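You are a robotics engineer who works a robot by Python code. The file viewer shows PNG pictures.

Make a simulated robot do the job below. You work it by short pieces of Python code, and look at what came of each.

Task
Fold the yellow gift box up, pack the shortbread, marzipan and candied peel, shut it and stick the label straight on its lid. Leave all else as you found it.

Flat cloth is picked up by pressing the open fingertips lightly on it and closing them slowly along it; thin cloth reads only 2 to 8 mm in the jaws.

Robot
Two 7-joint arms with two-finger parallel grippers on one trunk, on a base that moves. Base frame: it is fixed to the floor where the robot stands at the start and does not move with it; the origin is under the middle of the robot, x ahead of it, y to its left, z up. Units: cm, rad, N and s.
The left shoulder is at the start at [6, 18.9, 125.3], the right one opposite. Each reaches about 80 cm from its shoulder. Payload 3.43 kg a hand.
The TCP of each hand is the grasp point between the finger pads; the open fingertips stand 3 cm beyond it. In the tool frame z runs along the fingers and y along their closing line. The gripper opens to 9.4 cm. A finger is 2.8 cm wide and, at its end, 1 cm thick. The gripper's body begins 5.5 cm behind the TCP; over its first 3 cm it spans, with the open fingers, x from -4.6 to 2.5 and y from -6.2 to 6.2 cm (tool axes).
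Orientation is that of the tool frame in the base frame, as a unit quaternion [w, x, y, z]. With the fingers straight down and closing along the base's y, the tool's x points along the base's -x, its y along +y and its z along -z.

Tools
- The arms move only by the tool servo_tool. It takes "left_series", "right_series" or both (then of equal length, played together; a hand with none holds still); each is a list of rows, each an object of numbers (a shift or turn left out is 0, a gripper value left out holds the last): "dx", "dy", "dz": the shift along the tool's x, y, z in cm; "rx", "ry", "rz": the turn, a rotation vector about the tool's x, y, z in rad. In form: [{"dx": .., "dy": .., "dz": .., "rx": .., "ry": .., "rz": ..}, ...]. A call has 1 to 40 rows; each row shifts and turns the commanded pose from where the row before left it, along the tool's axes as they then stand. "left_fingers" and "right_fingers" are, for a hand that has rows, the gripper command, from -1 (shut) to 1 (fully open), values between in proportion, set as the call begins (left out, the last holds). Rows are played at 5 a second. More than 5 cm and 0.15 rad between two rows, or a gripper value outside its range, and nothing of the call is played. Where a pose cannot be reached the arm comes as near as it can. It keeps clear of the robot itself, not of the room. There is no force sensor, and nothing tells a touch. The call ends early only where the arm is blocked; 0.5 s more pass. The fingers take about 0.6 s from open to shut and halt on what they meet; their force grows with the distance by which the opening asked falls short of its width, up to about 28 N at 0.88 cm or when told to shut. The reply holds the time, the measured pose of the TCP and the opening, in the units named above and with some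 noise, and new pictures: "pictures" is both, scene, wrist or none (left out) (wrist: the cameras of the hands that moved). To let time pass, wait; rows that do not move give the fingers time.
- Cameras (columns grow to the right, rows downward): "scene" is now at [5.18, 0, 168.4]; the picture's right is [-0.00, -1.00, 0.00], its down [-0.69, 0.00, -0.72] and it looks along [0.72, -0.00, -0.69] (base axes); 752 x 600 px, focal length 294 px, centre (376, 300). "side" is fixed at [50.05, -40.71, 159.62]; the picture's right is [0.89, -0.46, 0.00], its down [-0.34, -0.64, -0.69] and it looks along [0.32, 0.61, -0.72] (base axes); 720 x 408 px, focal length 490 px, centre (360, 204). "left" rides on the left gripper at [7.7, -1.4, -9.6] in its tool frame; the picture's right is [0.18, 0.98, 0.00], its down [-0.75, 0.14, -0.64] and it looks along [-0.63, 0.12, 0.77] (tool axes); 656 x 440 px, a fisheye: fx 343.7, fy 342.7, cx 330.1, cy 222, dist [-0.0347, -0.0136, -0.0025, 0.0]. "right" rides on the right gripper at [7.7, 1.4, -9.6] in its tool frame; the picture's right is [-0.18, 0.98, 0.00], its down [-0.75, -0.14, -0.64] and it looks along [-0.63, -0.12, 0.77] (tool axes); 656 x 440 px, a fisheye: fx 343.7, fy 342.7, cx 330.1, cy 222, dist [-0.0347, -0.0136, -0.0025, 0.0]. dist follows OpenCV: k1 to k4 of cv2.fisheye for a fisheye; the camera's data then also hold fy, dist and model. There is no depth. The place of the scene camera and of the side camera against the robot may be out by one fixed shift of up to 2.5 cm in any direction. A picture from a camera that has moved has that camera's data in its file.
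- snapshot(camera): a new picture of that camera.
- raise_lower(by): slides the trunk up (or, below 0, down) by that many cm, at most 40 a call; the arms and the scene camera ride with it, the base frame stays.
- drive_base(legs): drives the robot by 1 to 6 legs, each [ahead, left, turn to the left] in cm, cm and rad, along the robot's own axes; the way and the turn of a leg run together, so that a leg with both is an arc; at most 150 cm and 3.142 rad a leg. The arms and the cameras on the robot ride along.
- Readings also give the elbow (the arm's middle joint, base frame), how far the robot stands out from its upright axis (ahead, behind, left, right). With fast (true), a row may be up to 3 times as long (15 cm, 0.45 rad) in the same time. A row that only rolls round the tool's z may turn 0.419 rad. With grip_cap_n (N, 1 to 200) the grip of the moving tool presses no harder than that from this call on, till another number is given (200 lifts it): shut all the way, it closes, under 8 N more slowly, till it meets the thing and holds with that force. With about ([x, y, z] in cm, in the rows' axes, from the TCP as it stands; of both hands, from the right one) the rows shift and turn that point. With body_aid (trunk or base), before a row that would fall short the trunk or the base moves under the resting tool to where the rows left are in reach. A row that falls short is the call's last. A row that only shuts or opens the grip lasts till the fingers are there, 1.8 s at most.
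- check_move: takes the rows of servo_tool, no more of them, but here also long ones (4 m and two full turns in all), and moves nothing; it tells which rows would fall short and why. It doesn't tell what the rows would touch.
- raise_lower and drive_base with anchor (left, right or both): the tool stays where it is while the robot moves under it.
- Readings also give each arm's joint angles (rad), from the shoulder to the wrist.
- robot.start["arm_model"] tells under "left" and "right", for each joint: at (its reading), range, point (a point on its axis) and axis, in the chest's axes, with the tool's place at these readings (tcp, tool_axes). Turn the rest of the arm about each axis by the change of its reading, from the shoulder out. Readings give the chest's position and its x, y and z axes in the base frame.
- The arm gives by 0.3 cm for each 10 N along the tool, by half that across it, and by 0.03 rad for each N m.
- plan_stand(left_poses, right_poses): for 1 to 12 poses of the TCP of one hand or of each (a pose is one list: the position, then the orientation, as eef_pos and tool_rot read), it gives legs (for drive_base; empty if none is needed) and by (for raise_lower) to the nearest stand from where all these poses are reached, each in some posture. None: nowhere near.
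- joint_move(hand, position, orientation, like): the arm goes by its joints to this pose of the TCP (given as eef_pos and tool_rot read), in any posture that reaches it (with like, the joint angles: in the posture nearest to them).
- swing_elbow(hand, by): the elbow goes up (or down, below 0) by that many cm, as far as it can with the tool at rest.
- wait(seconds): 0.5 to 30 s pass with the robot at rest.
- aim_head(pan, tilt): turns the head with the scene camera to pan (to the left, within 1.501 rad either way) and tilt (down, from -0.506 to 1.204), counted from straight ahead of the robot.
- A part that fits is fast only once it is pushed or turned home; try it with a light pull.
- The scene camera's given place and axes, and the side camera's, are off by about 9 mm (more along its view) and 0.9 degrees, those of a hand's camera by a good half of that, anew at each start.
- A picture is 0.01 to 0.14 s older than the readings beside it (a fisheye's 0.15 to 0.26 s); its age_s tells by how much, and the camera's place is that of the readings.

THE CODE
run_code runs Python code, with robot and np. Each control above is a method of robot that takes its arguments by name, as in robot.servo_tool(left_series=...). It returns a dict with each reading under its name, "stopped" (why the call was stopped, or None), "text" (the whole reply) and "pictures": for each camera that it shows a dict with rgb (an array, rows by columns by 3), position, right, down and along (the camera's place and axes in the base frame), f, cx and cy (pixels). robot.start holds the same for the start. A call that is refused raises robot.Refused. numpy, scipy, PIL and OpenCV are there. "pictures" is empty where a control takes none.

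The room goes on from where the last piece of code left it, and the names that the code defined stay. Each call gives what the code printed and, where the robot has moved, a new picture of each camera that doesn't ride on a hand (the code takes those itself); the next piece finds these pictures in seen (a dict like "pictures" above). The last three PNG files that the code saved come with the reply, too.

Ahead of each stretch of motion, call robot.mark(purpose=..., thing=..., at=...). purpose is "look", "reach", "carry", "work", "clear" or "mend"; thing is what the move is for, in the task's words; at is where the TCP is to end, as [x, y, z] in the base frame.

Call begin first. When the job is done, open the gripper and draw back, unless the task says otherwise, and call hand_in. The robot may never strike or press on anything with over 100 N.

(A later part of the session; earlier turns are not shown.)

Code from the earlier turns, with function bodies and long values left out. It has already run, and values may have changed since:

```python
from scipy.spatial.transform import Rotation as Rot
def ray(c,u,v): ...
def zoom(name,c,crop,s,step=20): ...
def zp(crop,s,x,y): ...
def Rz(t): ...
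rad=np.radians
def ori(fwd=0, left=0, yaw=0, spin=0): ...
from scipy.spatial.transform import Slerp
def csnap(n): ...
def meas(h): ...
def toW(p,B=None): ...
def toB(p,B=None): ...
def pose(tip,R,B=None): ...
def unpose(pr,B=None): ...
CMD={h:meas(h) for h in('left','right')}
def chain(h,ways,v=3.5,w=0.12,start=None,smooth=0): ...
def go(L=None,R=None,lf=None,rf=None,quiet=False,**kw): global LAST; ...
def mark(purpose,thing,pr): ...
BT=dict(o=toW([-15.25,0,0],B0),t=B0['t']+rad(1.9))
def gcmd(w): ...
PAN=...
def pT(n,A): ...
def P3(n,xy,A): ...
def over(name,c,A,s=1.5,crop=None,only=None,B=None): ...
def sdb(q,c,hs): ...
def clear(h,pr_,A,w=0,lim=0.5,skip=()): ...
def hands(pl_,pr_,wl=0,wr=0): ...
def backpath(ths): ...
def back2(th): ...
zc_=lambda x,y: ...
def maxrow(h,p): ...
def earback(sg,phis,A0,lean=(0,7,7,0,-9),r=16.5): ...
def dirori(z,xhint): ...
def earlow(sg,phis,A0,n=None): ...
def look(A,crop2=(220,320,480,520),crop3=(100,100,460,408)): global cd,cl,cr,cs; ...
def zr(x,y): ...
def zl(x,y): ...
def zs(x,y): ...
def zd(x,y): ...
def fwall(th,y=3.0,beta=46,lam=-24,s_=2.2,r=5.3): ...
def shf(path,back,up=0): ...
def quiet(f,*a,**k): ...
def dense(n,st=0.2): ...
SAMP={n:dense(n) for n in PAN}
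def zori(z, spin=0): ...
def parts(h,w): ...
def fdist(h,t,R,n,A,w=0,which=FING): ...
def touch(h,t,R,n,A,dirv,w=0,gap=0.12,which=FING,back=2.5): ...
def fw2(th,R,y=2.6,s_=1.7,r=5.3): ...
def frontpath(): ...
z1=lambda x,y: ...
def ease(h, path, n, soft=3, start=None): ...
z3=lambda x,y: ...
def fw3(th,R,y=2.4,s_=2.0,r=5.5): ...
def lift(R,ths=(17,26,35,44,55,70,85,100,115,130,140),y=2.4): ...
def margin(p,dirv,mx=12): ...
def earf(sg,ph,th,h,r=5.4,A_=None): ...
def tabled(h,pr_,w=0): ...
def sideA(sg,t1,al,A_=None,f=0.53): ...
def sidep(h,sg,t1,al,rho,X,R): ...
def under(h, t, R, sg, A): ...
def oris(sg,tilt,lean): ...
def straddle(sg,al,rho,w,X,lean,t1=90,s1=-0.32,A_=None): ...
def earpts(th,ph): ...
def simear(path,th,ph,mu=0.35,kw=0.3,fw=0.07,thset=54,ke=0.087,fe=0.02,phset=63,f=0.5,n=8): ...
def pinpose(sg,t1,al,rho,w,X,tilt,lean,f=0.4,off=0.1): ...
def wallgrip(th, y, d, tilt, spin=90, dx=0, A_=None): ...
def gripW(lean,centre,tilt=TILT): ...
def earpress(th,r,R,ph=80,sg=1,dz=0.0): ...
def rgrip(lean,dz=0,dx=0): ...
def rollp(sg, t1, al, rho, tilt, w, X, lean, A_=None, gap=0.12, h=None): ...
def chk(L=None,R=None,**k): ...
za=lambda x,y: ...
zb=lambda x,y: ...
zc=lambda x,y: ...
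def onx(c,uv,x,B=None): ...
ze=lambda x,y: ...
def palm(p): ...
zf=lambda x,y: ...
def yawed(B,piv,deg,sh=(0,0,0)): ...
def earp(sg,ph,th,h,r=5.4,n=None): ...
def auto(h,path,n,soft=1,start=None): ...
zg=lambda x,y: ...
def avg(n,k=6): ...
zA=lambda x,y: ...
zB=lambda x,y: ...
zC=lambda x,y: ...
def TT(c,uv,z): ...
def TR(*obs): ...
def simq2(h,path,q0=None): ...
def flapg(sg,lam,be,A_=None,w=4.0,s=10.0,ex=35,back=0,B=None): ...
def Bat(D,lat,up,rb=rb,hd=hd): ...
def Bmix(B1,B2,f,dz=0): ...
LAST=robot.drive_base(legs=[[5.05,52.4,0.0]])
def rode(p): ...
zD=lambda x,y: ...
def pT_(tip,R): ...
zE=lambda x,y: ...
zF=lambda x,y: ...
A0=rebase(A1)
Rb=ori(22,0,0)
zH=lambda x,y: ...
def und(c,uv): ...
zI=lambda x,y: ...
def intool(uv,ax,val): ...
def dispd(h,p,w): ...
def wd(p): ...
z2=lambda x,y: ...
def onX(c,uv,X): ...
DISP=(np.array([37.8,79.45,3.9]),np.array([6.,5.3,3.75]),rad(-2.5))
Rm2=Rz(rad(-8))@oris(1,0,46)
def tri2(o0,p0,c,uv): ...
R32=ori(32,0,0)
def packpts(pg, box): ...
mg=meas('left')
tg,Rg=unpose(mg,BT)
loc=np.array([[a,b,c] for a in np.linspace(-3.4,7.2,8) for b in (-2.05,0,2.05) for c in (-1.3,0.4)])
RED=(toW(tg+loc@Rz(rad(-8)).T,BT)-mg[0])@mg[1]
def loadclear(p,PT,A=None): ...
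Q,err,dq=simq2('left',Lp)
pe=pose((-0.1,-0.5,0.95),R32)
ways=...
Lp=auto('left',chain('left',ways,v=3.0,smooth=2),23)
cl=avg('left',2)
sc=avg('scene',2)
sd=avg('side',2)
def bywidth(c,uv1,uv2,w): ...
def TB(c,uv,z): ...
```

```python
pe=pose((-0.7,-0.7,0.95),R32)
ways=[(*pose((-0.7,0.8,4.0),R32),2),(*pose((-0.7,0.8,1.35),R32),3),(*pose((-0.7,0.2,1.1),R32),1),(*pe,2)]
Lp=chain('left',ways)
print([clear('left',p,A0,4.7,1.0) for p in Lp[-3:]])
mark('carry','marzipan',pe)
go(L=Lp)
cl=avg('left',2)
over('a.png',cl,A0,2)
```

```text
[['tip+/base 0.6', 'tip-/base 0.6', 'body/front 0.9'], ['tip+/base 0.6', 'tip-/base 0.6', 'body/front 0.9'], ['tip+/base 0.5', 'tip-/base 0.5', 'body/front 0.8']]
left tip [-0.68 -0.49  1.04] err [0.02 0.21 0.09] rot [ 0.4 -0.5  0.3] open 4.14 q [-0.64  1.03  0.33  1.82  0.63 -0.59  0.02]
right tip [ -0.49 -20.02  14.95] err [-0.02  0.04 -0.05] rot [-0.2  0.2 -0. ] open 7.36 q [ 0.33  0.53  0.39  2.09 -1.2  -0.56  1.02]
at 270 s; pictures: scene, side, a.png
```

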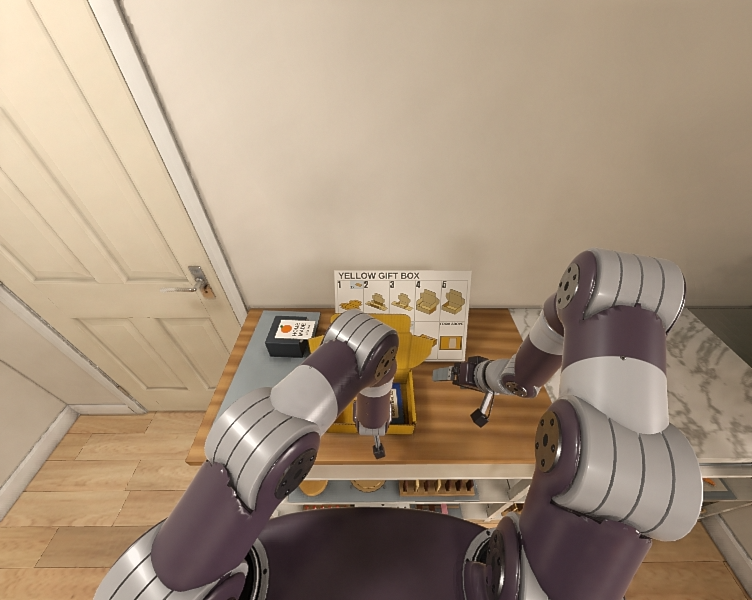

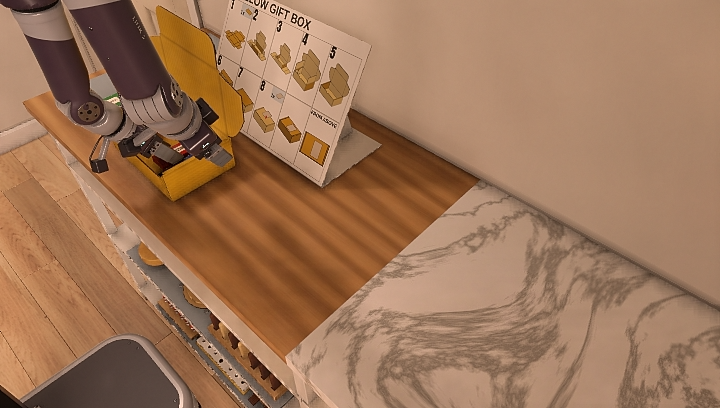

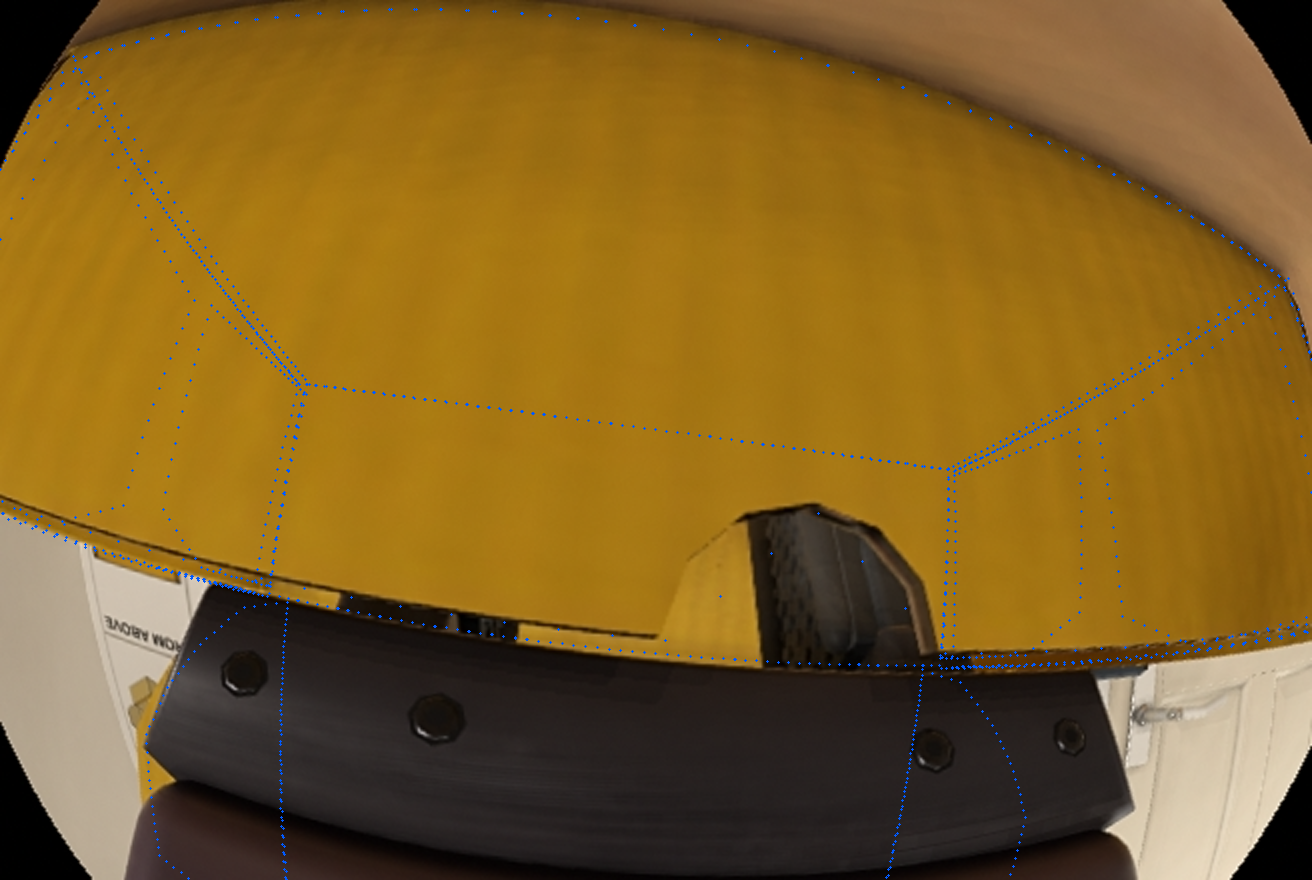

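```python
up=pose((-1.2,0.2,10.5),ori(29,0,0))
mark('clear','marzipan',up)
L1=[pe]*2+chain('left',[(*pose((-0.8,-0.55,3.5),R32),2),(*up,3)])
pg=pT_((13.5,79.3,1.1),Rb);pre=pT_((11.8,79.3,6.5),Rb)
L2=auto('left',chain('left',[pose((-2,8,13),ori(26,0,0)),pose((-2.5,19,12.5),ori(23,0,0)),pT_((11.2,78.5,10),Rb),pre],start=up,smooth=2),11,0,start=up)
print([clear('left',p,A0,7.6,1.0) for p in L2]);chk(L=L1+L2)
Q,err,dq=simq2('left',L1+L2);print(np.round(Q[::4],2),err,dq)
go(L=L1,lf=gcmd(4.7),grip_cap_n=200,quiet=True)
c1=csnap('left')
mark('reach','candied peel',pg)
go(L=L2,lf=gcmd(7.6))
cl=avg('left',2);sc=avg('scene',2)
over('a.png',c1,A0,2);zoom('b.png',cl,(0,0,656,440),2);over('c.png',sc,A0,6,(290,310,470,450))
```

```text
[[], [], [], [], [], [], [], [], [], [], []]
every row is in reach
[[-0.64  1.03  0.32  1.81  0.61 -0.58  0.03]
 [-0.62  0.88  0.29  1.93  0.66 -0.52 -0.04]
 [-0.45  0.64  0.27  2.14  0.55 -0.39 -0.11]
 [-0.07  0.55  0.33  2.21  0.08 -0.36 -0.01]
 [ 0.26  0.71  0.35  2.11 -0.24 -0.41 -0.02]] 0.0 0.12
left tip [-3.09 26.46  6.56] err [-0.12 -0.2   0.06] rot [-0.  -0.2 -0. ] open 7.55 q [ 0.27  0.7   0.44  2.05 -0.24 -0.44 -0.03]
right tip [ -0.28 -19.89  14.99] err [ 0.18  0.16 -0.01] rot [-0.4  0.2 -0.1] open 7.36 q [ 0.33  0.53  0.39  2.09 -1.2  -0.56  1.02]
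at 276 s; pictures: scene, side, a.png, b.png, c.png
```

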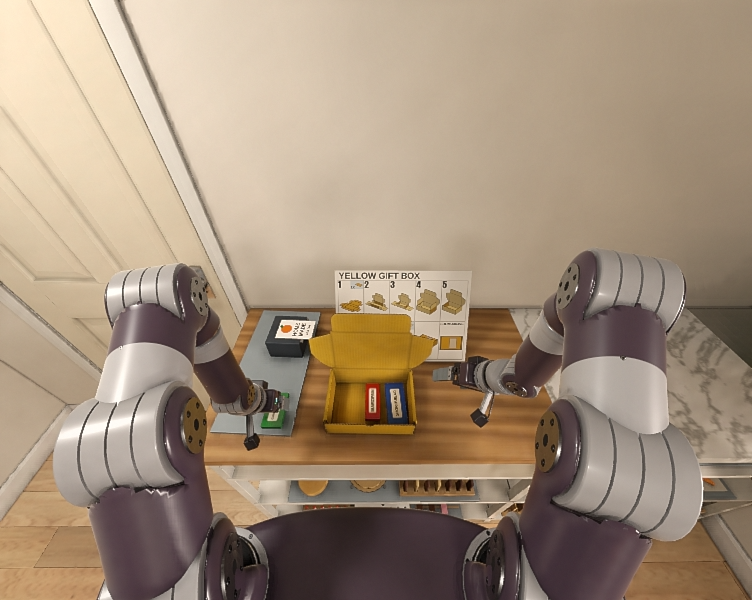

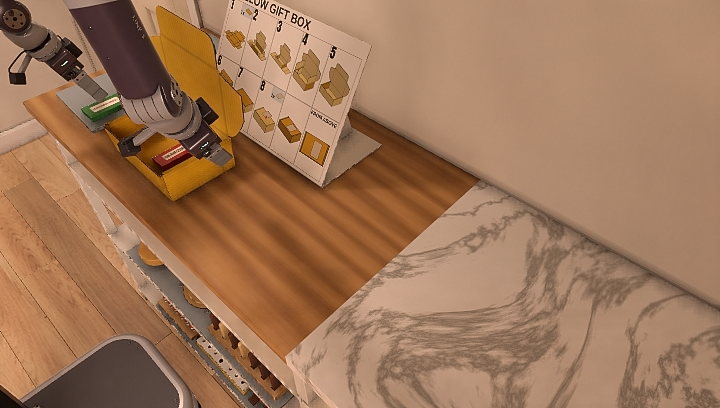

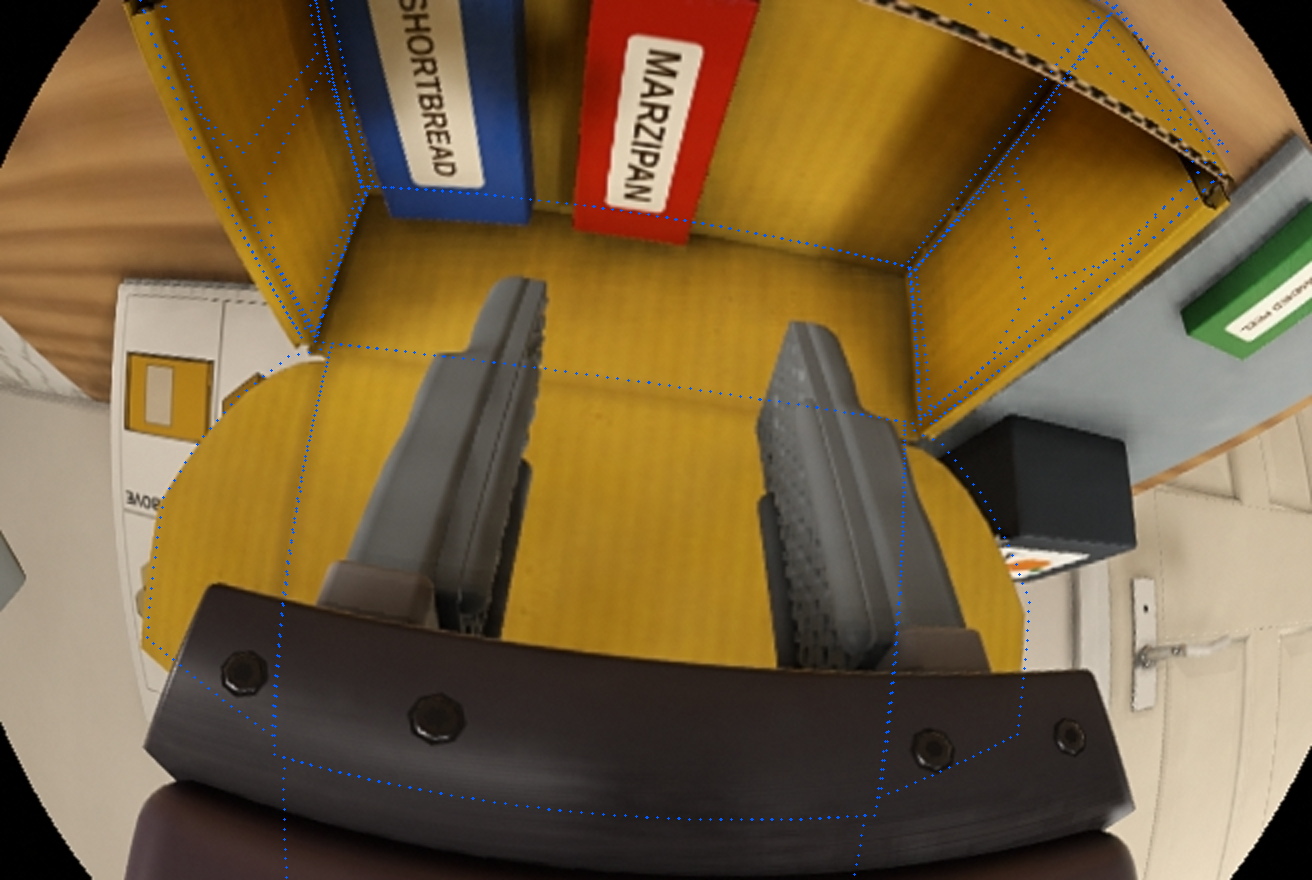

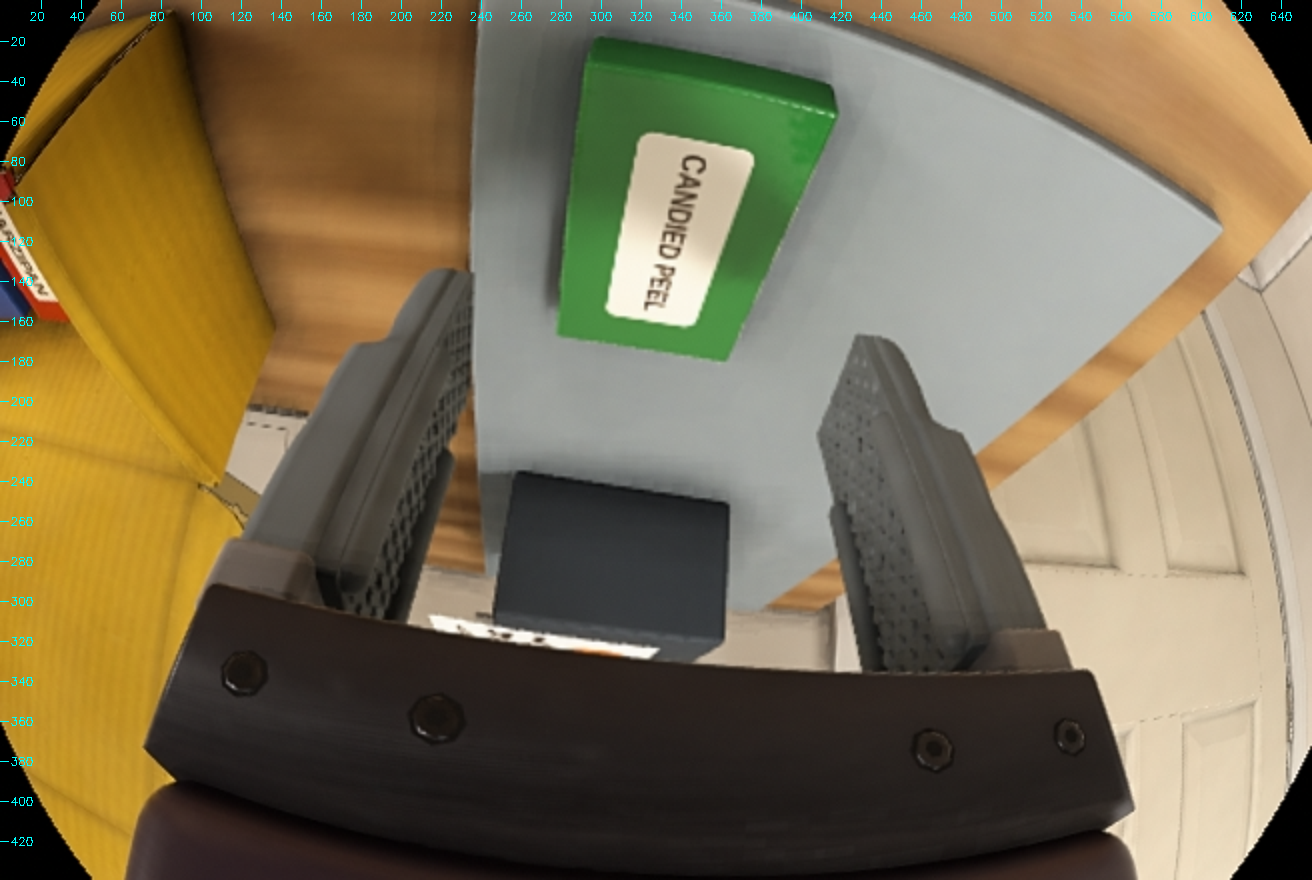

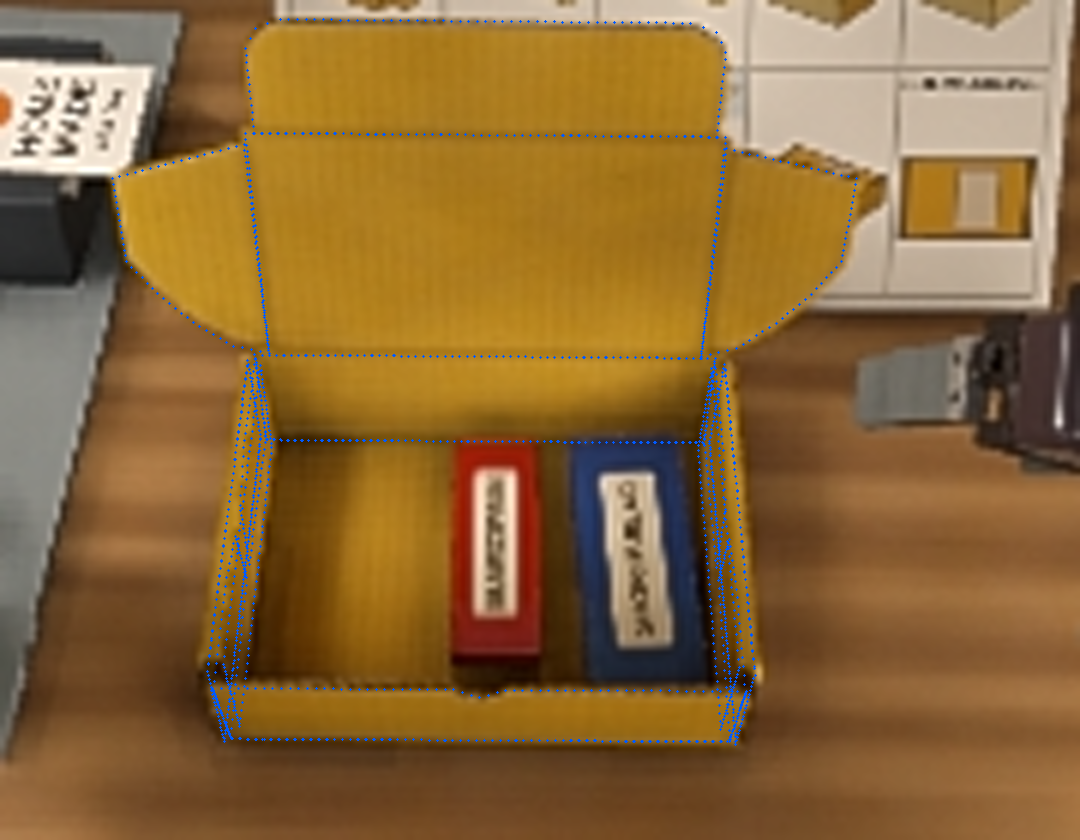

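```python
print('green')
for xy in [(588,63),(837,117),(557,334),(727,361)]: print(TT(cl,z2(*xy),1.9))
for xy in [(597,36),(832,84)]: print(TT(cl,z2(*xy),0.3))
print('blue/red c1')
for xy in [(391,217),(341,0),(529,224),(516,0)]: print(TB(c1,z2(*xy),1.5))
for xy in [(574,229),(594,0),(686,245),(758,0)]: print(TB(c1,z2(*xy),1.4))
print('box corners c1',[TB(c1,z2(*xy),-0.1) for xy in [(372,194),(908,268)]])
cr_=(290,310,470,450)
print('scene')
for xy in [(572,440),(680,438),(706,680),(588,682),(455,438),(452,655),(542,655)]: print(TB(sc,zp(cr_,6,*xy),1.5))
cr=avg('right',2);over('a.png',cr,A0,2)
g=np.clip((sc['rgb']/255)**0.6*255,0,255);zoom('c.png',dict(rgb=g),(320,360,425,440),11,10)
```

```text
green
[ 8.1 76.7  1.9]
[ 8.3 82.1  1.9]
[18.  76.6  1.9]
[18.1 82.   1.9]
[ 8.3 76.7  0.3]
[ 8.4 82.2  0.3]
blue/red c1
[ 7.43 -9.71  1.5 ]
[-2.93 -9.78  1.5 ]
[ 7.09 -4.21  1.5 ]
[-2.91 -4.66  1.5 ]
[ 7.19 -2.53  1.4 ]
[-3.07 -2.61  1.4 ]
[7.17 1.66 1.4 ]
[-3.97  1.49  1.4 ]
box corners c1 [array([  8.02, -11.18,  -0.1 ]), array([ 7.61, 11.19, -0.1 ])]
scene
[ 6.73 -4.4   1.5 ]
[ 6.89 -9.89  1.5 ]
[ -5.51 -10.26   1.5 ]
[-5.63 -4.87  1.5 ]
[6.8  1.52 1.5 ]
[-4.41  1.36  1.5 ]
[-4.39 -2.79  1.5 ]
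at 276 s; pictures: a.png, c.png
```

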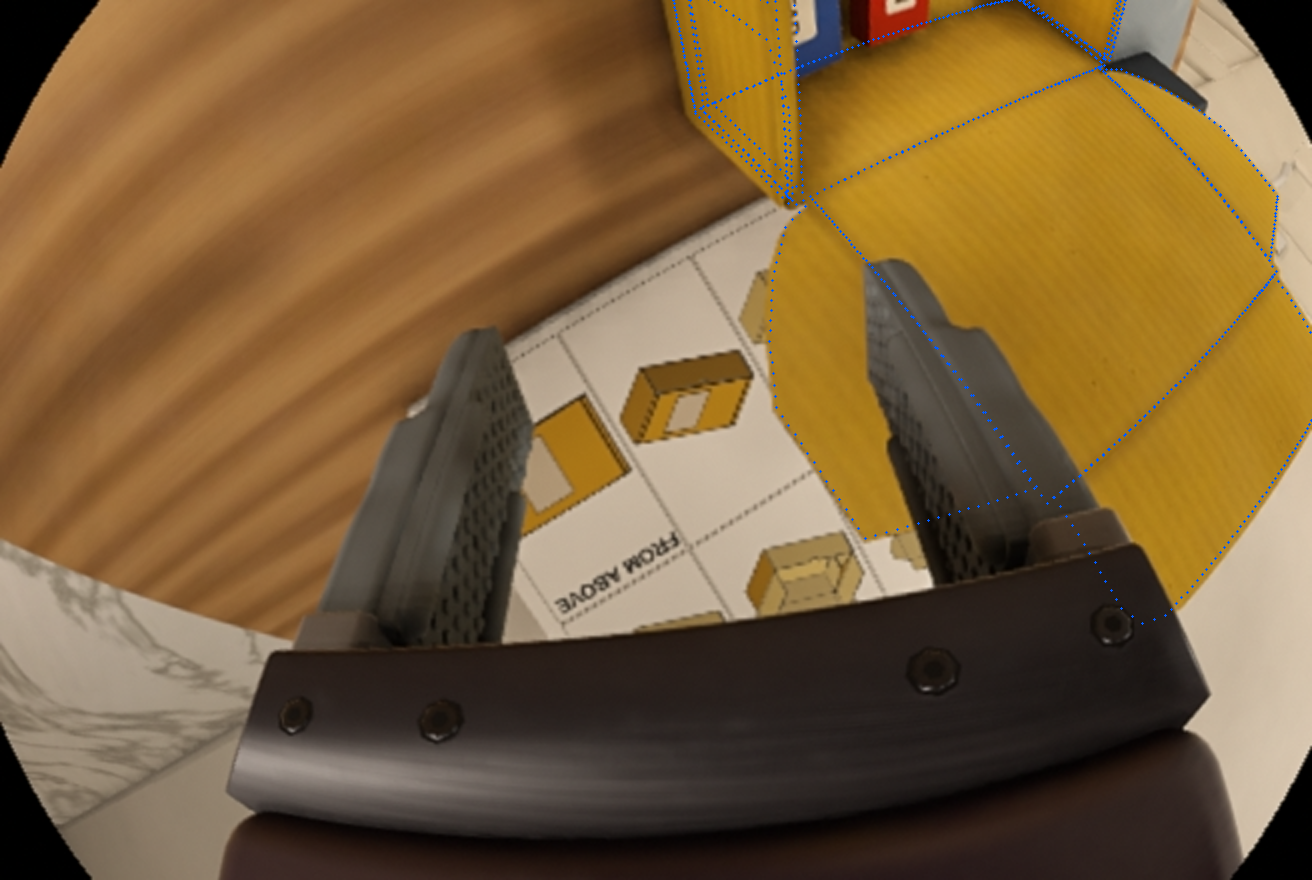

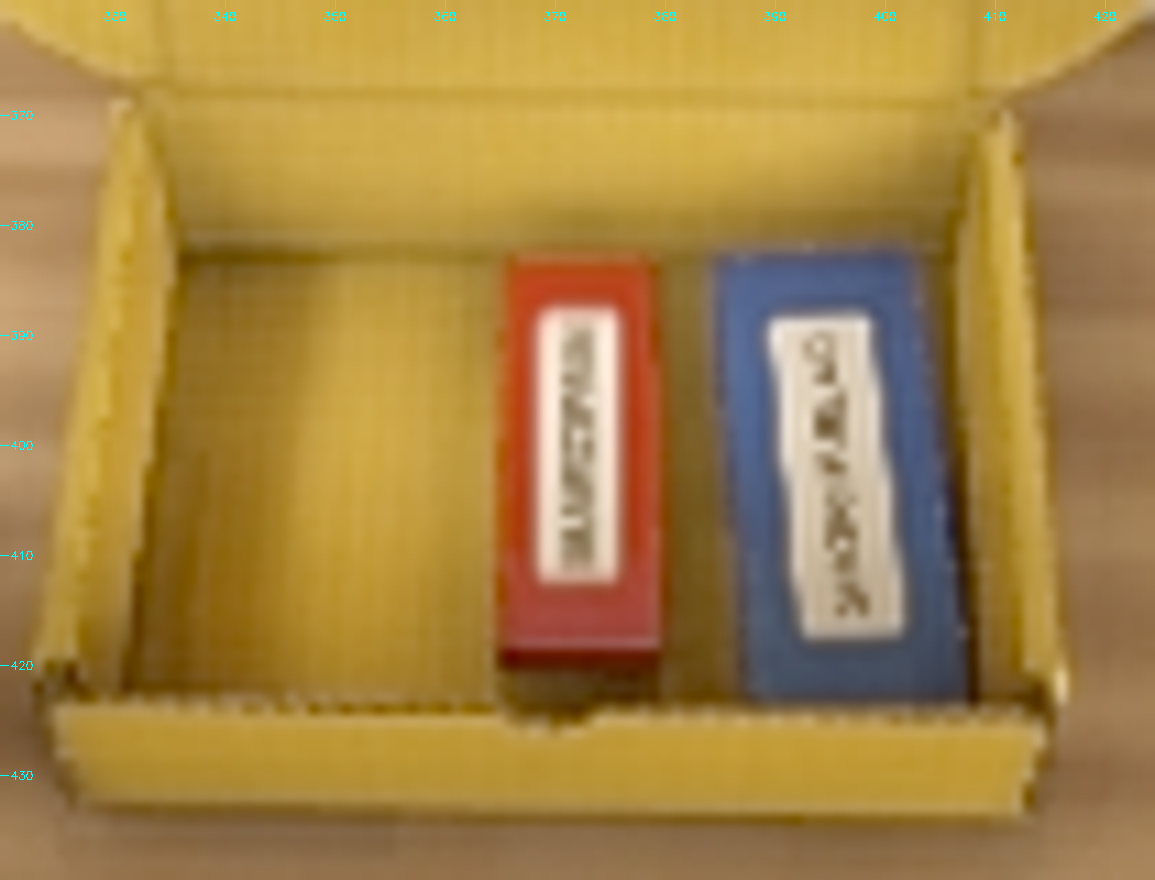

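```python
Rg_=ori(22,0,0,0);pg=pT_((13.7,79.45,1.1),Rz(rad(-0.6))@Rg_)
mark('reach','candied peel',pg)
go(L=chain('left',[(*pT_((13.2,79.45,3.0),Rg_),2),(*pg,2)]))
go(L=[pg]*4,lf=-1,grip_cap_n=12)
print(LAST['left_opening'])
pe=pose((0.9,5.8,0.75),Rb)
if 5.0<LAST['left_opening']<5.9:
    mg=meas('left');tg,_=unpose(mg,BT)
    GR=(toW(np.array([[a,b,c] for a in np.linspace(8.1,18.1,8) for b in (76.65,79.35,82.05) for c in (0.3,1.9)]),BT)-mg[0])@mg[1]
    ways=[pT_((13.7,79.45,5),Rb),pose((-0.3,23,11),Rb),pose((0.3,14,11.6),Rb),pose((0.7,6.2,10.8),Rb),pose((0.9,5.8,5.5),Rb)]
    Lp=auto('left',chain('left',ways,v=2.5,smooth=1),15)
    print([loadclear(p,GR) for p in Lp]);print([clear('left',p,A0,5.5,0.8) for p in Lp+[pe]]);chk(L=Lp+[pe])
```

```text
left tip [-1.24 26.82  1.18] err [-0.17 -0.01  0.08] rot [ 0.1 -0.1  0.6] open 7.55 q [ 0.26  0.88  0.45  1.87 -0.22 -0.45 -0.04]
right tip [ -0.28 -19.9   15.  ] err [ 0.19  0.16 -0.  ] rot [-0.4  0.2 -0.1] open 7.36 q [ 0.33  0.53  0.39  2.09 -1.2  -0.56  1.02]
left tip [-1.18 26.74  1.23] err [-0.11 -0.09  0.13] rot [-0.  -0.3  0.3] open 5.44 q [ 0.26  0.88  0.45  1.87 -0.23 -0.45 -0.04]
right tip [ -0.28 -19.89  14.99] err [ 0.18  0.17 -0.01] rot [-0.3  0.2 -0.1] open 7.36 q [ 0.33  0.53  0.39  2.09 -1.2  -0.56  1.02]
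5.44
[((12.5, 'outL'), 1.3), ((11.5, 'flapL'), 3.6), ((9.8, 'flapL'), 5.7), ((8.0, 'flapL'), 7.6), ((6.3, 'flapL'), 9.3), ((4.8, 'flapL'), 10.1), ((4.1, 'flapL'), 10.3), ((3.8, 'flapL'), 10.5), ((3.6, 'inL'), 10.6), ((3.5, 'flapL'), 10.4), ((3.3, 'outL'), 10.2), ((2.9, 'inL'), 9.7), ((2.4, 'inL'), 8.0), ((2.4, 'inL'), 5.7), ((2.4, 'inL'), 4.5)]
[[], [], [], [], [], [], [], [], [], [], [], [], [], [], ['mid+/topL 0.8', 'mid+/inL 0.8'], ['tip+/base 0.5', 'tip-/base 0.5', 'root+/efL 0.6', 'mid+/topL 0.8', 'root+/topL 0.3', 'body/topL 0.7', 'mid+/inL 0.8', 'root+/inL 0.3', 'body/inL 0.7']]
every row is in reach
at 279 s; pictures: scene, side
```

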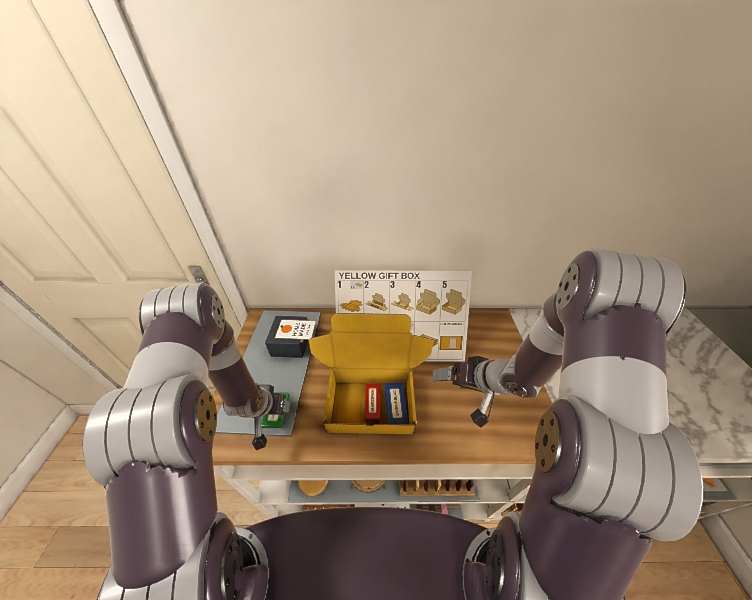

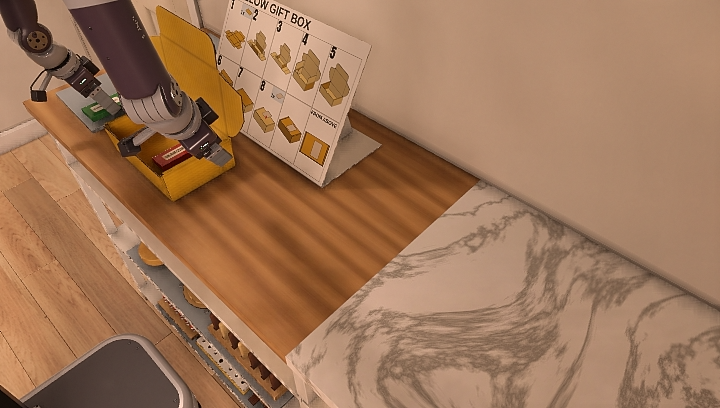

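```python
pe=pose((0.9,5.5,0.8),Rb)
ways=[pT_((13.7,79.45,5),Rb),pose((-0.3,23,11),Rb),pose((0.3,14,11.6),Rb),pose((0.7,5.9,10.8),Rb),pose((0.9,5.5,5.5),Rb)]
Lp=auto('left',chain('left',ways,v=2.5,smooth=1),15)
mark('carry','candied peel',pe)
go(L=Lp)
cl=avg('left',2);over('a.png',cl,A0,2)
```

```text
left tip [0.88 5.37 5.65] err [-0.02 -0.13  0.15] rot [ 0.1 -0.2  0.3] open 5.44 q [-0.4   0.82  0.33  1.88  0.56 -0.29 -0.16]
right tip [ -0.41 -19.94  14.94] err [ 0.05  0.12 -0.06] rot [-0.2  0.2 -0.1] open 7.36 q [ 0.33  0.53  0.39  2.09 -1.2  -0.56  1.02]
at 283 s; pictures: scene, side, a.png
```

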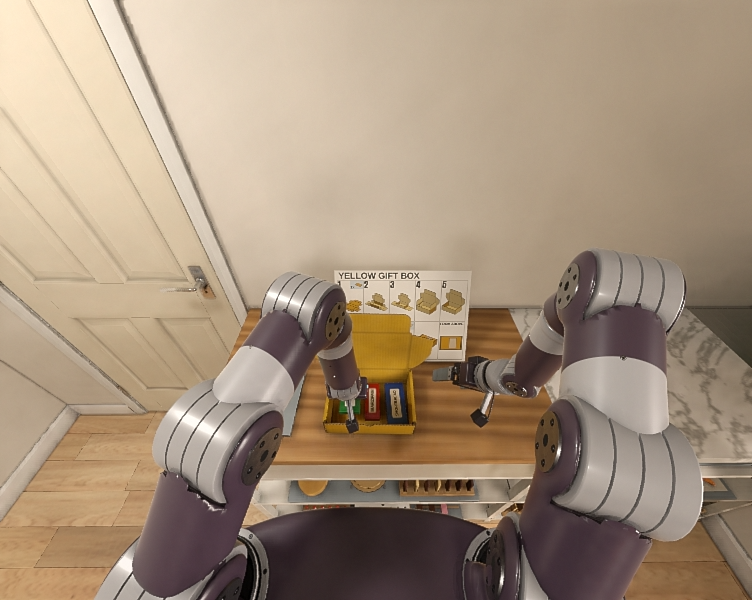

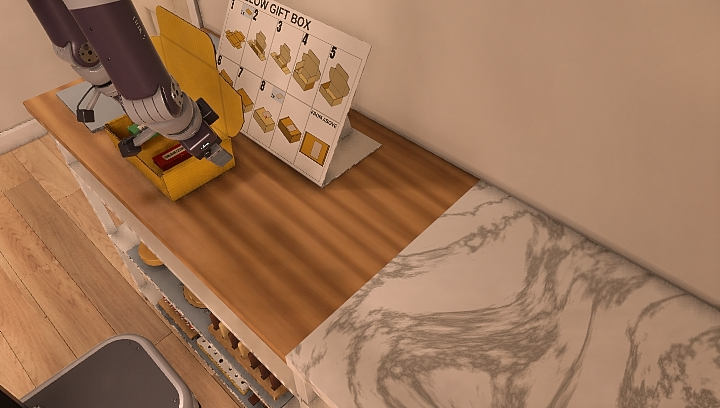

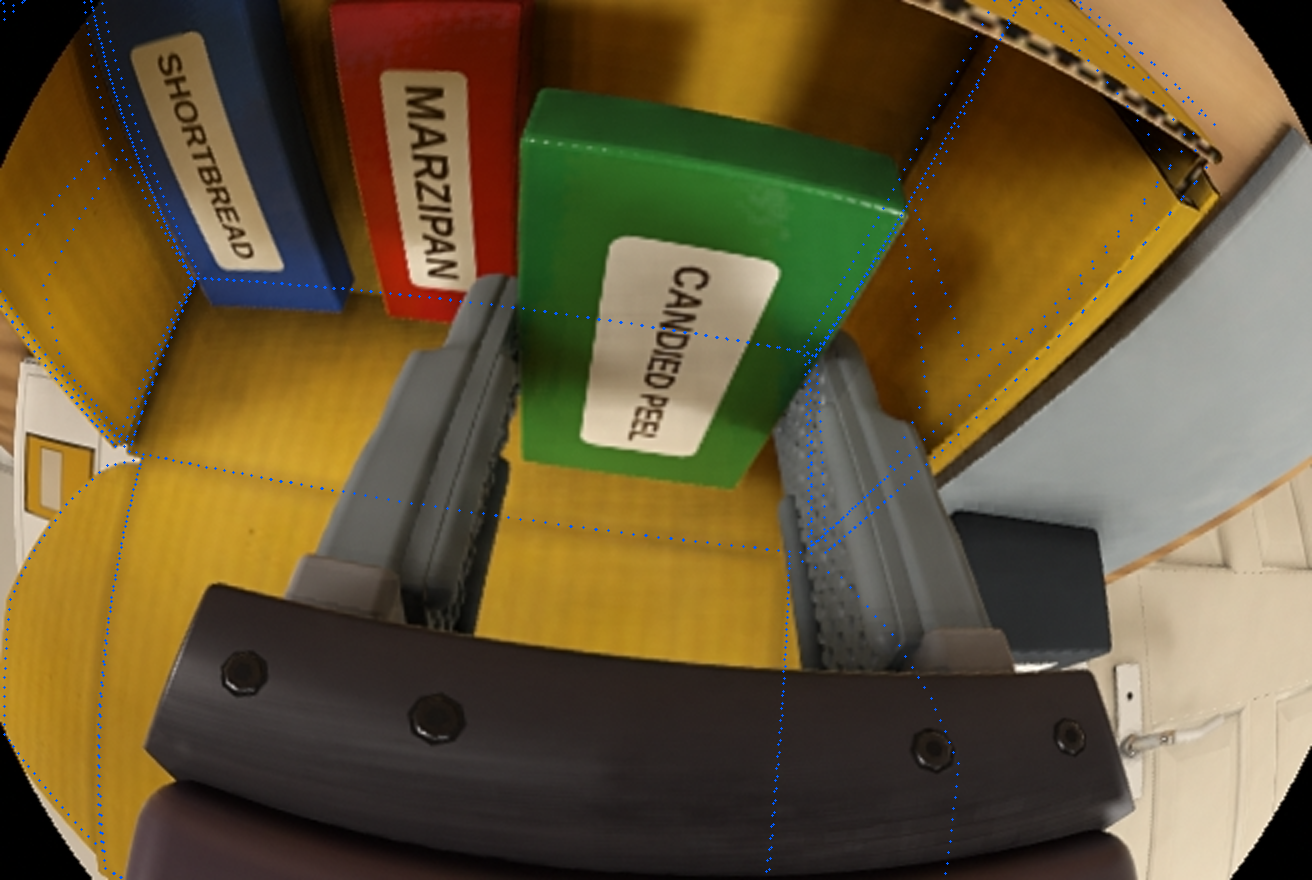

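```python
print([TB(cl,z2(*xy),1.4) for xy in [(520,10),(516,100),(333,10),(387,317)]])
print([TB(cl,z2(*xy),-0.1) for xy in [(972,55),(915,165),(535,20)]])
print([TB(cl,z2(*xy),7.1) for xy in [(1175,205),(1050,340),(930,455)]])
print('blue',[TB(cl,z2(*xy),1.5) for xy in [(213,305),(92,20)]])
```

```text
[array([-4.01,  1.54,  1.4 ]), array([-1.72,  1.56,  1.4 ]), array([-3.99, -2.51,  1.4 ]), array([ 6.82, -2.55,  1.4 ])]
[array([-4.73, 11.12, -0.1 ]), array([-1.1 , 11.18, -0.1 ]), array([-3.02,  1.59, -0.1 ])]
[array([-6.91, 11.4 ,  7.1 ]), array([-3.41, 11.33,  7.1 ]), array([ 0.93, 11.28,  7.1 ])]
blue [array([ 6.93, -9.37,  1.5 ]), array([-5.08, -9.87,  1.5 ])]
at 283 s; pictures: none, as the robot has not moved
```

```python
pe=pose((0.9,5.72,0.72),Rb)
mark('carry','candied peel',pe)
go(L=chain('left',[(*pose((0.9,5.72,2.0),Rb),2),(*pe,2)]))
for n in PAN: print(n,PAN[n])
```

```text
left tip [1.11 5.72 0.66] err [ 0.21  0.   -0.06] rot [ 0.1 -0.2  0.4] open 5.44 q [-0.4   0.95  0.39  1.75  0.46 -0.35 -0.06]
right tip [ -0.39 -19.94  14.93] err [ 0.07  0.12 -0.07] rot [-0.2  0.2 -0.1] open 7.36 q [ 0.33  0.53  0.39  2.09 -1.2  -0.56  1.02]
base (None, None, [(-7.6, -11.6), (7.6, -11.6), (7.6, 11.6), (-7.6, 11.6)])
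front ('base', ('x', -7.6), [(-7.6, -11.3), (-14.65, -11.3), (-14.65, -1.1), (-13.6, 0), (-14.65, 1.1), (-14.65, 11.3), (-7.6, 11.3)])
back ('base', ('x', 7.6), [(7.6, -11.3), (14.65, -11.3), (14.65, 11.3), (7.6, 11.3)])
lid ('back', ('x', 14.65), [(14.65, -10.6), (29.4, -10.6), (29.4, 10.6), (14.65, 10.6)])
tuck ('lid', ('x', 29.4), [(29.4, -10.2), (34.3, -10.2), (35.4, -9.7), (35.9, -8.6), (35.9, 8.6), (35.4, 9.7), (34.3, 10.2), (29.4, 10.2)])
efL ('front', ('y', 11.3), [(-7.9, 11.3), (-7.9, 18.55), (-12.9, 18.55), (-14.1, 16.2), (-14.4, 11.3)])
ebL ('back', ('y', 11.3), [(7.9, 11.3), (7.9, 18.55), (12.9, 18.55), (14.1, 16.2), (14.4, 11.3)])
flapL ('lid', ('y', 10.6), [(14.8, 10.6), (15.3, 12.3), (17, 14.1), (19, 15.6), (21.2, 16.8), (26.6, 16.8), (28.7, 10.7)])
outL ('base', ('y', 11.6), [(-7.7, 11.6), (-7.7, 18.7), (7.7, 18.7), (7.7, 11.6)])
topL ('outL', ('y', 18.7), [(-7.4, 18.7), (-7.4, 19.35), (7.4, 19.35), (7.4, 18.7)])
inL ('topL', ('y', 19.35), [(-7.4, 19.35), (-7.1, 26.35), (7.1, 26.35), (7.4, 19.35)])
efR ('front', ('y', -11.3), [(-7.9, -11.3), (-7.9, -18.55), (-12.9, -18.55), (-14.1, -16.2), (-14.4, -11.3)])
ebR ('back', ('y', -11.3), [(7.9, -11.3), (7.9, -18.55), (12.9, -18.55), (14.1, -16.2), (14.4, -11.3)])
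flapR ('lid', ('y', -10.6), [(14.8, -10.6), (15.3, -12.3), (17, -14.1), (19, -15.6), (21.2, -16.8), (26.6, -16.8), (28.7, -10.7)])
outR ('base', ('y', -11.6), [(-7.7, -11.6), (-7.7, -18.7), (7.7, -18.7), (7.7, -11.6)])
topR ('outR', ('y', -18.7), [(-7.4, -18.7), (-7.4, -19.35), (7.4, -19.35), (7.4, -18.7)])
inR ('topR', ('y', -19.35), [(-7.4, -19.35), (-7.1, -26.35), (7.1, -26.35), (7.4, -19.35)])
at 284 s; pictures: scene, side
```

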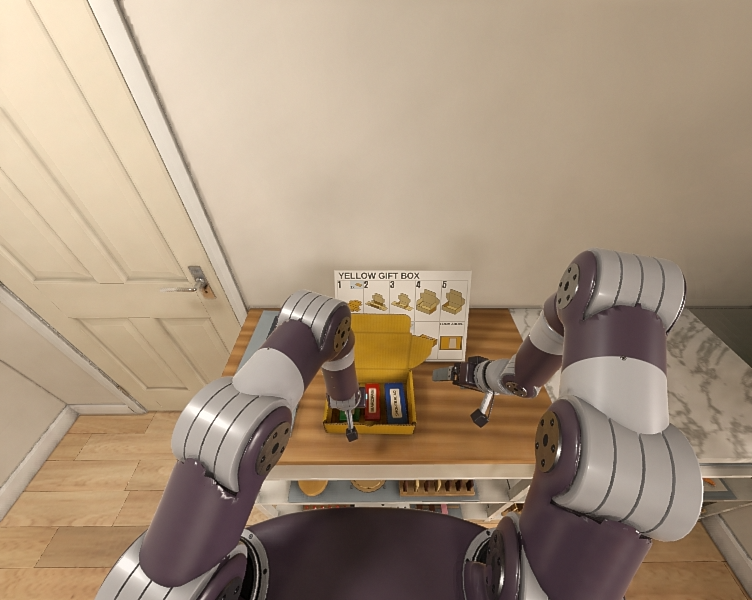

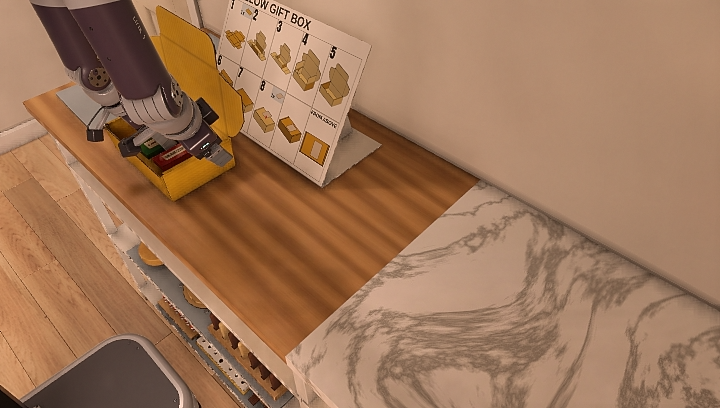

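```python
up=pose((0.5,5.7,10.5),Rb)
L1=[pe]*2+chain('left',[(*pose((0.9,5.7,3.2),Rb),2),(*up,3)])
PRE={sg:flapg(sg,97,0,ex=45,back=6)[0] for sg in (1,-1)}
GRP={sg:flapg(sg,97,0,ex=45)[0] for sg in (1,-1)}
for sg in (1,-1): print(unpose(PRE[sg])[0].round(1),unpose(GRP[sg])[0].round(1),unpose(PRE[sg])[1].round(2))
def slerpR(Ra,Rb_,t): return Slerp([0,1],Rot.from_matrix([Ra,Rb_]))(t).as_matrix()
RL=unpose(PRE[1])[1];RR=unpose(PRE[-1])[1]
wl=[pose((0,11,15),slerpR(Rb,RL,0.25)),pose((2,19,19),slerpR(Rb,RL,0.6)),pose((7.5,21,22),slerpR(Rb,RL,0.9)),PRE[1]]
L2=auto('left',chain('left',wl,start=up,smooth=2,v=2),14,0,start=up)
R0_=unpose(CMD['right'])[1]
wr=[pose((3,-21,19),slerpR(R0_,RR,0.5)),pose((8,-21,22),slerpR(R0_,RR,0.9)),PRE[-1]]
R2=auto('right',chain('right',wr,smooth=2,v=2),len(L2),1)
print(len(L2),len(R2))
for h,p in (('left',L2),('right',R2)): print([x for x in [clear(h,q,A0,4.5,1.2) for q in p] if x])
def keys2path(sg,K,ns):
    out=[];As=[]
    for a,b,n in zip(K[:-1],K[1:],ns):
        for t in np.arange(1,n+1)/n:
            k=np.array(a)*(1-t)+np.array(b)*t;p,A=flapg(sg,k[0],k[1],ex=k[2]);out.append(p);As.append(A)
    return out,As
K=[(97,0,45),(96,45,45),(92,91,45),(68,91,30),(45,91,8)]
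FL,As=keys2path(1,K,[6,6,5,5]);FR,_=keys2path(-1,K,[6,6,5,5])
for h,p in (('left',L1+L2+chain('left',[GRP[1]],start=PRE[1])+FL),('right',R2+chain('right',[GRP[-1]],start=PRE[-1])+FR)):
    Q,err,dq=simq2(h,p);print(h,err,dq);print(np.round(Q[::4],2));print(np.round(Q[-1],2))
chk(L=L1+L2+[GRP[1]]+FL,R=[CMD['right']]*len(L1)+R2+[GRP[-1]]+FR)
print([ (hands(a,b,1,1)[0]) for a,b in zip(FL,FR)])
```

```text
[ 9.9 18.8 21. ] [ 9.4 14.6 16.8] [[-0.09  0.99 -0.09]
 [ 0.71  0.   -0.71]
 [-0.7  -0.12 -0.7 ]]
[  9.9 -18.8  21. ] [  9.4 -14.6  16.8] [[-0.09 -0.99 -0.09]
 [-0.71 -0.    0.71]
 [-0.7   0.12 -0.7 ]]
14 14
[]
[]
left 0.0 0.48
[[-0.39  0.95  0.39  1.75  0.45 -0.34 -0.06]
 [-0.39  0.81  0.34  1.88  0.53 -0.29 -0.15]
 [-0.21  0.59  0.27  2.11 -0.22 -0.26  0.23]
 [ 0.19  0.69 -0.02  2.19 -1.59 -0.49  0.82]
 [ 0.37  0.89 -0.16  1.81 -2.25 -0.94  1.  ]
 [ 0.32  1.24 -0.26  1.23 -2.43 -1.39  1.  ]
 [ 0.26  1.07 -0.14  1.62 -2.17 -0.98  0.9 ]
 [ 0.18  0.78  0.02  2.04 -1.42 -0.61  0.58]
 [-0.1   0.61  0.21  2.23 -0.19 -0.63  0.05]
 [-0.32  0.64  0.27  2.28  0.32 -0.86  0.02]
 [-0.38  0.72  0.4   2.29  0.33 -1.17  0.12]
 [-0.41  0.82  0.48  2.25  0.34 -1.3   0.18]]
[-0.41  0.82  0.48  2.25  0.34 -1.3   0.18]
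right 0.0 0.33
[[ 0.35  0.55  0.37  2.08 -1.28 -0.59  1.02]
 [ 0.43  0.67  0.22  1.92 -1.84 -0.76  1.1 ]
 [ 0.42  0.83  0.09  1.63 -2.2  -1.04  1.09]
 [ 0.33  1.09 -0.05  1.21 -2.41 -1.35  1.01]
 [ 0.24  1.05  0.04  1.36 -2.28 -1.11  0.94]
 [ 0.21  0.7   0.25  1.8  -1.69 -0.68  0.74]
 [-0.02  0.37  0.61  1.94 -0.53 -0.52  0.2 ]
 [-0.32  0.37  0.66  1.99  0.38 -0.67 -0.06]
 [-0.38  0.41  0.82  2.01  0.37 -1.    0.05]
 [-0.42  0.48  0.91  1.98  0.37 -1.13  0.11]]
[-0.42  0.51  0.93  1.96  0.37 -1.16  0.13]
every row is in reach
[27.1, 26.5, 25.9, 25.2, 24.5, 23.7, 22.7, 20.1, 17.5, 15.0, 12.6, 10.1, 10.1, 10.1, 10.2, 10.2, 10.2, 10.2, 10.2, 10.3, 10.3, 10.3]
at 284 s; pictures: scene, side
```

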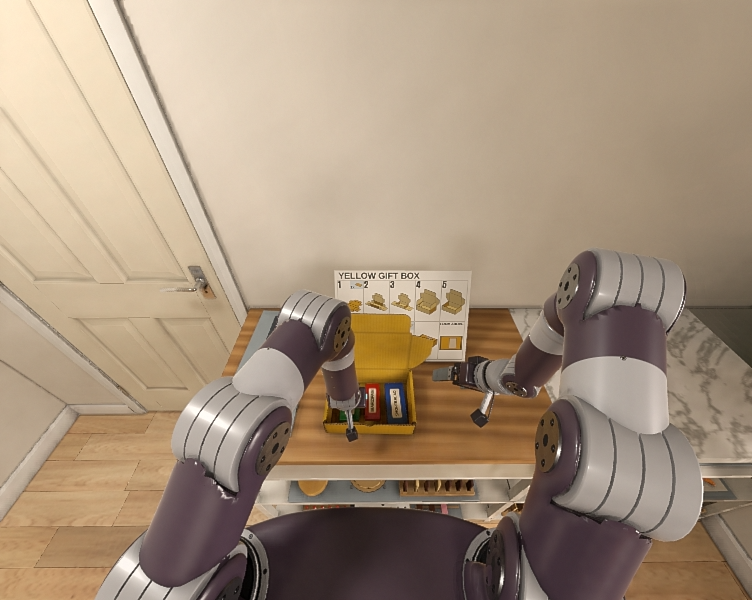

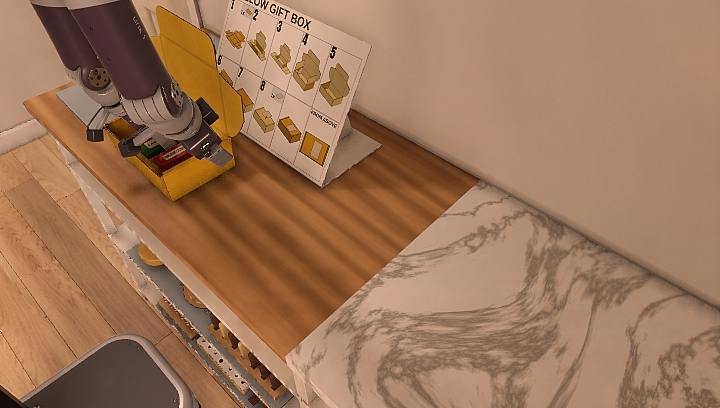

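```python
best=None
for tilt,lean,yaw in [(20,30,0),(25,30,-15),(30,25,0),(15,35,-20),(25,35,-20)]:
    Rv=Rz(rad(yaw))@oris(1,tilt,lean)
    wl=[pose((-0.5,10,14),slerpR(Rb,Rv,0.6)),pose((1,17,17.5),Rv),pose((7,21,22),slerpR(Rv,RL,0.75)),PRE[1]]
    p=auto('left',chain('left',wl,start=up,smooth=2,v=2),15,0,start=up)
    Q,err,dq=simq2('left',L1+p);print(tilt,lean,yaw,len(p),err,dq,Q[7:,5].round(2),[x for x in [clear('left',q,A0,5,1.2) for q in p] if x])
```

```text
20 30 0 16 0.0 0.61 [-0.3  -0.4  -0.45 -0.49 -0.53 -0.57 -0.62 -0.68 -0.76 -0.85 -0.95 -1.05
 -1.15 -1.24 -1.34 -1.39] []
25 30 -15 15 0.0 0.79 [-0.29 -0.4  -0.48 -0.53 -0.61 -0.68 -0.75 -0.82 -0.91 -1.   -1.09 -1.18
 -1.27 -1.35 -1.39] []
30 25 0 16 0.0 0.78 [-0.28 -0.4  -0.48 -0.54 -0.61 -0.67 -0.73 -0.8  -0.87 -0.95 -1.04 -1.12
 -1.21 -1.28 -1.35 -1.39] []
15 35 -20 15 0.0 0.66 [-0.32 -0.43 -0.49 -0.52 -0.56 -0.61 -0.66 -0.74 -0.82 -0.92 -1.03 -1.13
 -1.24 -1.34 -1.39] []
25 35 -20 15 0.0 0.74 [-0.3  -0.43 -0.53 -0.59 -0.65 -0.72 -0.78 -0.84 -0.92 -1.01 -1.1  -1.19
 -1.27 -1.35 -1.39] []
at 284 s; pictures: none, as the robot has not moved
```

```python
up=pose((0.6,5.6,10.5),ori(29,0,0))
L1=[pe]*2+chain('left',[(*pose((0.9,5.7,3.2),Rb),2),(*up,3)])
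Rv=Rz(rad(-8))@oris(1,6,35)
wl=[pose((0.3,10.5,14.5),Rv),pose((2.5,18.5,19),slerpR(Rv,RL,0.45)),pose((7.5,21,22),slerpR(Rv,RL,0.85)),PRE[1]]
L2=auto('left',chain('left',wl,start=up,smooth=2,v=2),16,0,start=up)
R2=auto('right',chain('right',wr,smooth=2,v=2),len(L2),1)
Q,err,dq=simq2('left',L1+L2);print(len(L2),err,dq,Q[:,5].round(2),Q[:,4].round(2))
print([x for x in [clear('left',q,A0,6,0.5) for q in L1[2:]] if x],[x for x in [clear('left',q,A0,5,1.2) for q in L2] if x])
chk(L=L1+L2,R=[CMD['right']]*len(L1)+R2)
if dq<0.45:
    mark('clear','candied peel',up)
    go(L=L1,lf=gcmd(5.95),grip_cap_n=200,quiet=True)
    c1=csnap('left');over('a.png',c1,A0,2)
    mark('reach','lid flaps of the gift box',GRP[1])
    go(L=L2,R=R2,lf=gcmd(4.0),rf=gcmd(4.0))
    look(A0,crop2=(250,270,490,450),crop3=(60,0,300,220))
```

```text
16 0.0 0.29 [-0.34 -0.34 -0.33 -0.31 -0.35 -0.38 -0.41 -0.47 -0.52 -0.56 -0.57 -0.56
 -0.57 -0.6  -0.65 -0.72 -0.8  -0.9  -1.01 -1.12 -1.23 -1.33 -1.39] [ 0.45  0.45  0.46  0.49  0.49  0.51  0.53  0.27  0.04 -0.21 -0.49 -0.78
 -1.07 -1.35 -1.61 -1.82 -1.99 -2.12 -2.22 -2.3  -2.36 -2.41 -2.43]
[] []
every row is in reach
left tip [ 9.81 18.88 21.08] err [-0.1   0.04  0.07] rot [ 0.1 -0.2  0.5] open 4.04 q [ 0.32  1.18 -0.16  1.22 -2.42 -1.37  0.99]
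right tip [ 10.06 -18.74  21.  ] err [ 0.15  0.1  -0.01] rot [-0.3  0.3  0.1] open 4.0 q [ 0.3   1.13 -0.05  1.12 -2.43 -1.39  1.01]
at 291 s; pictures: scene, side, o1.png, o2.png, o3.png
```

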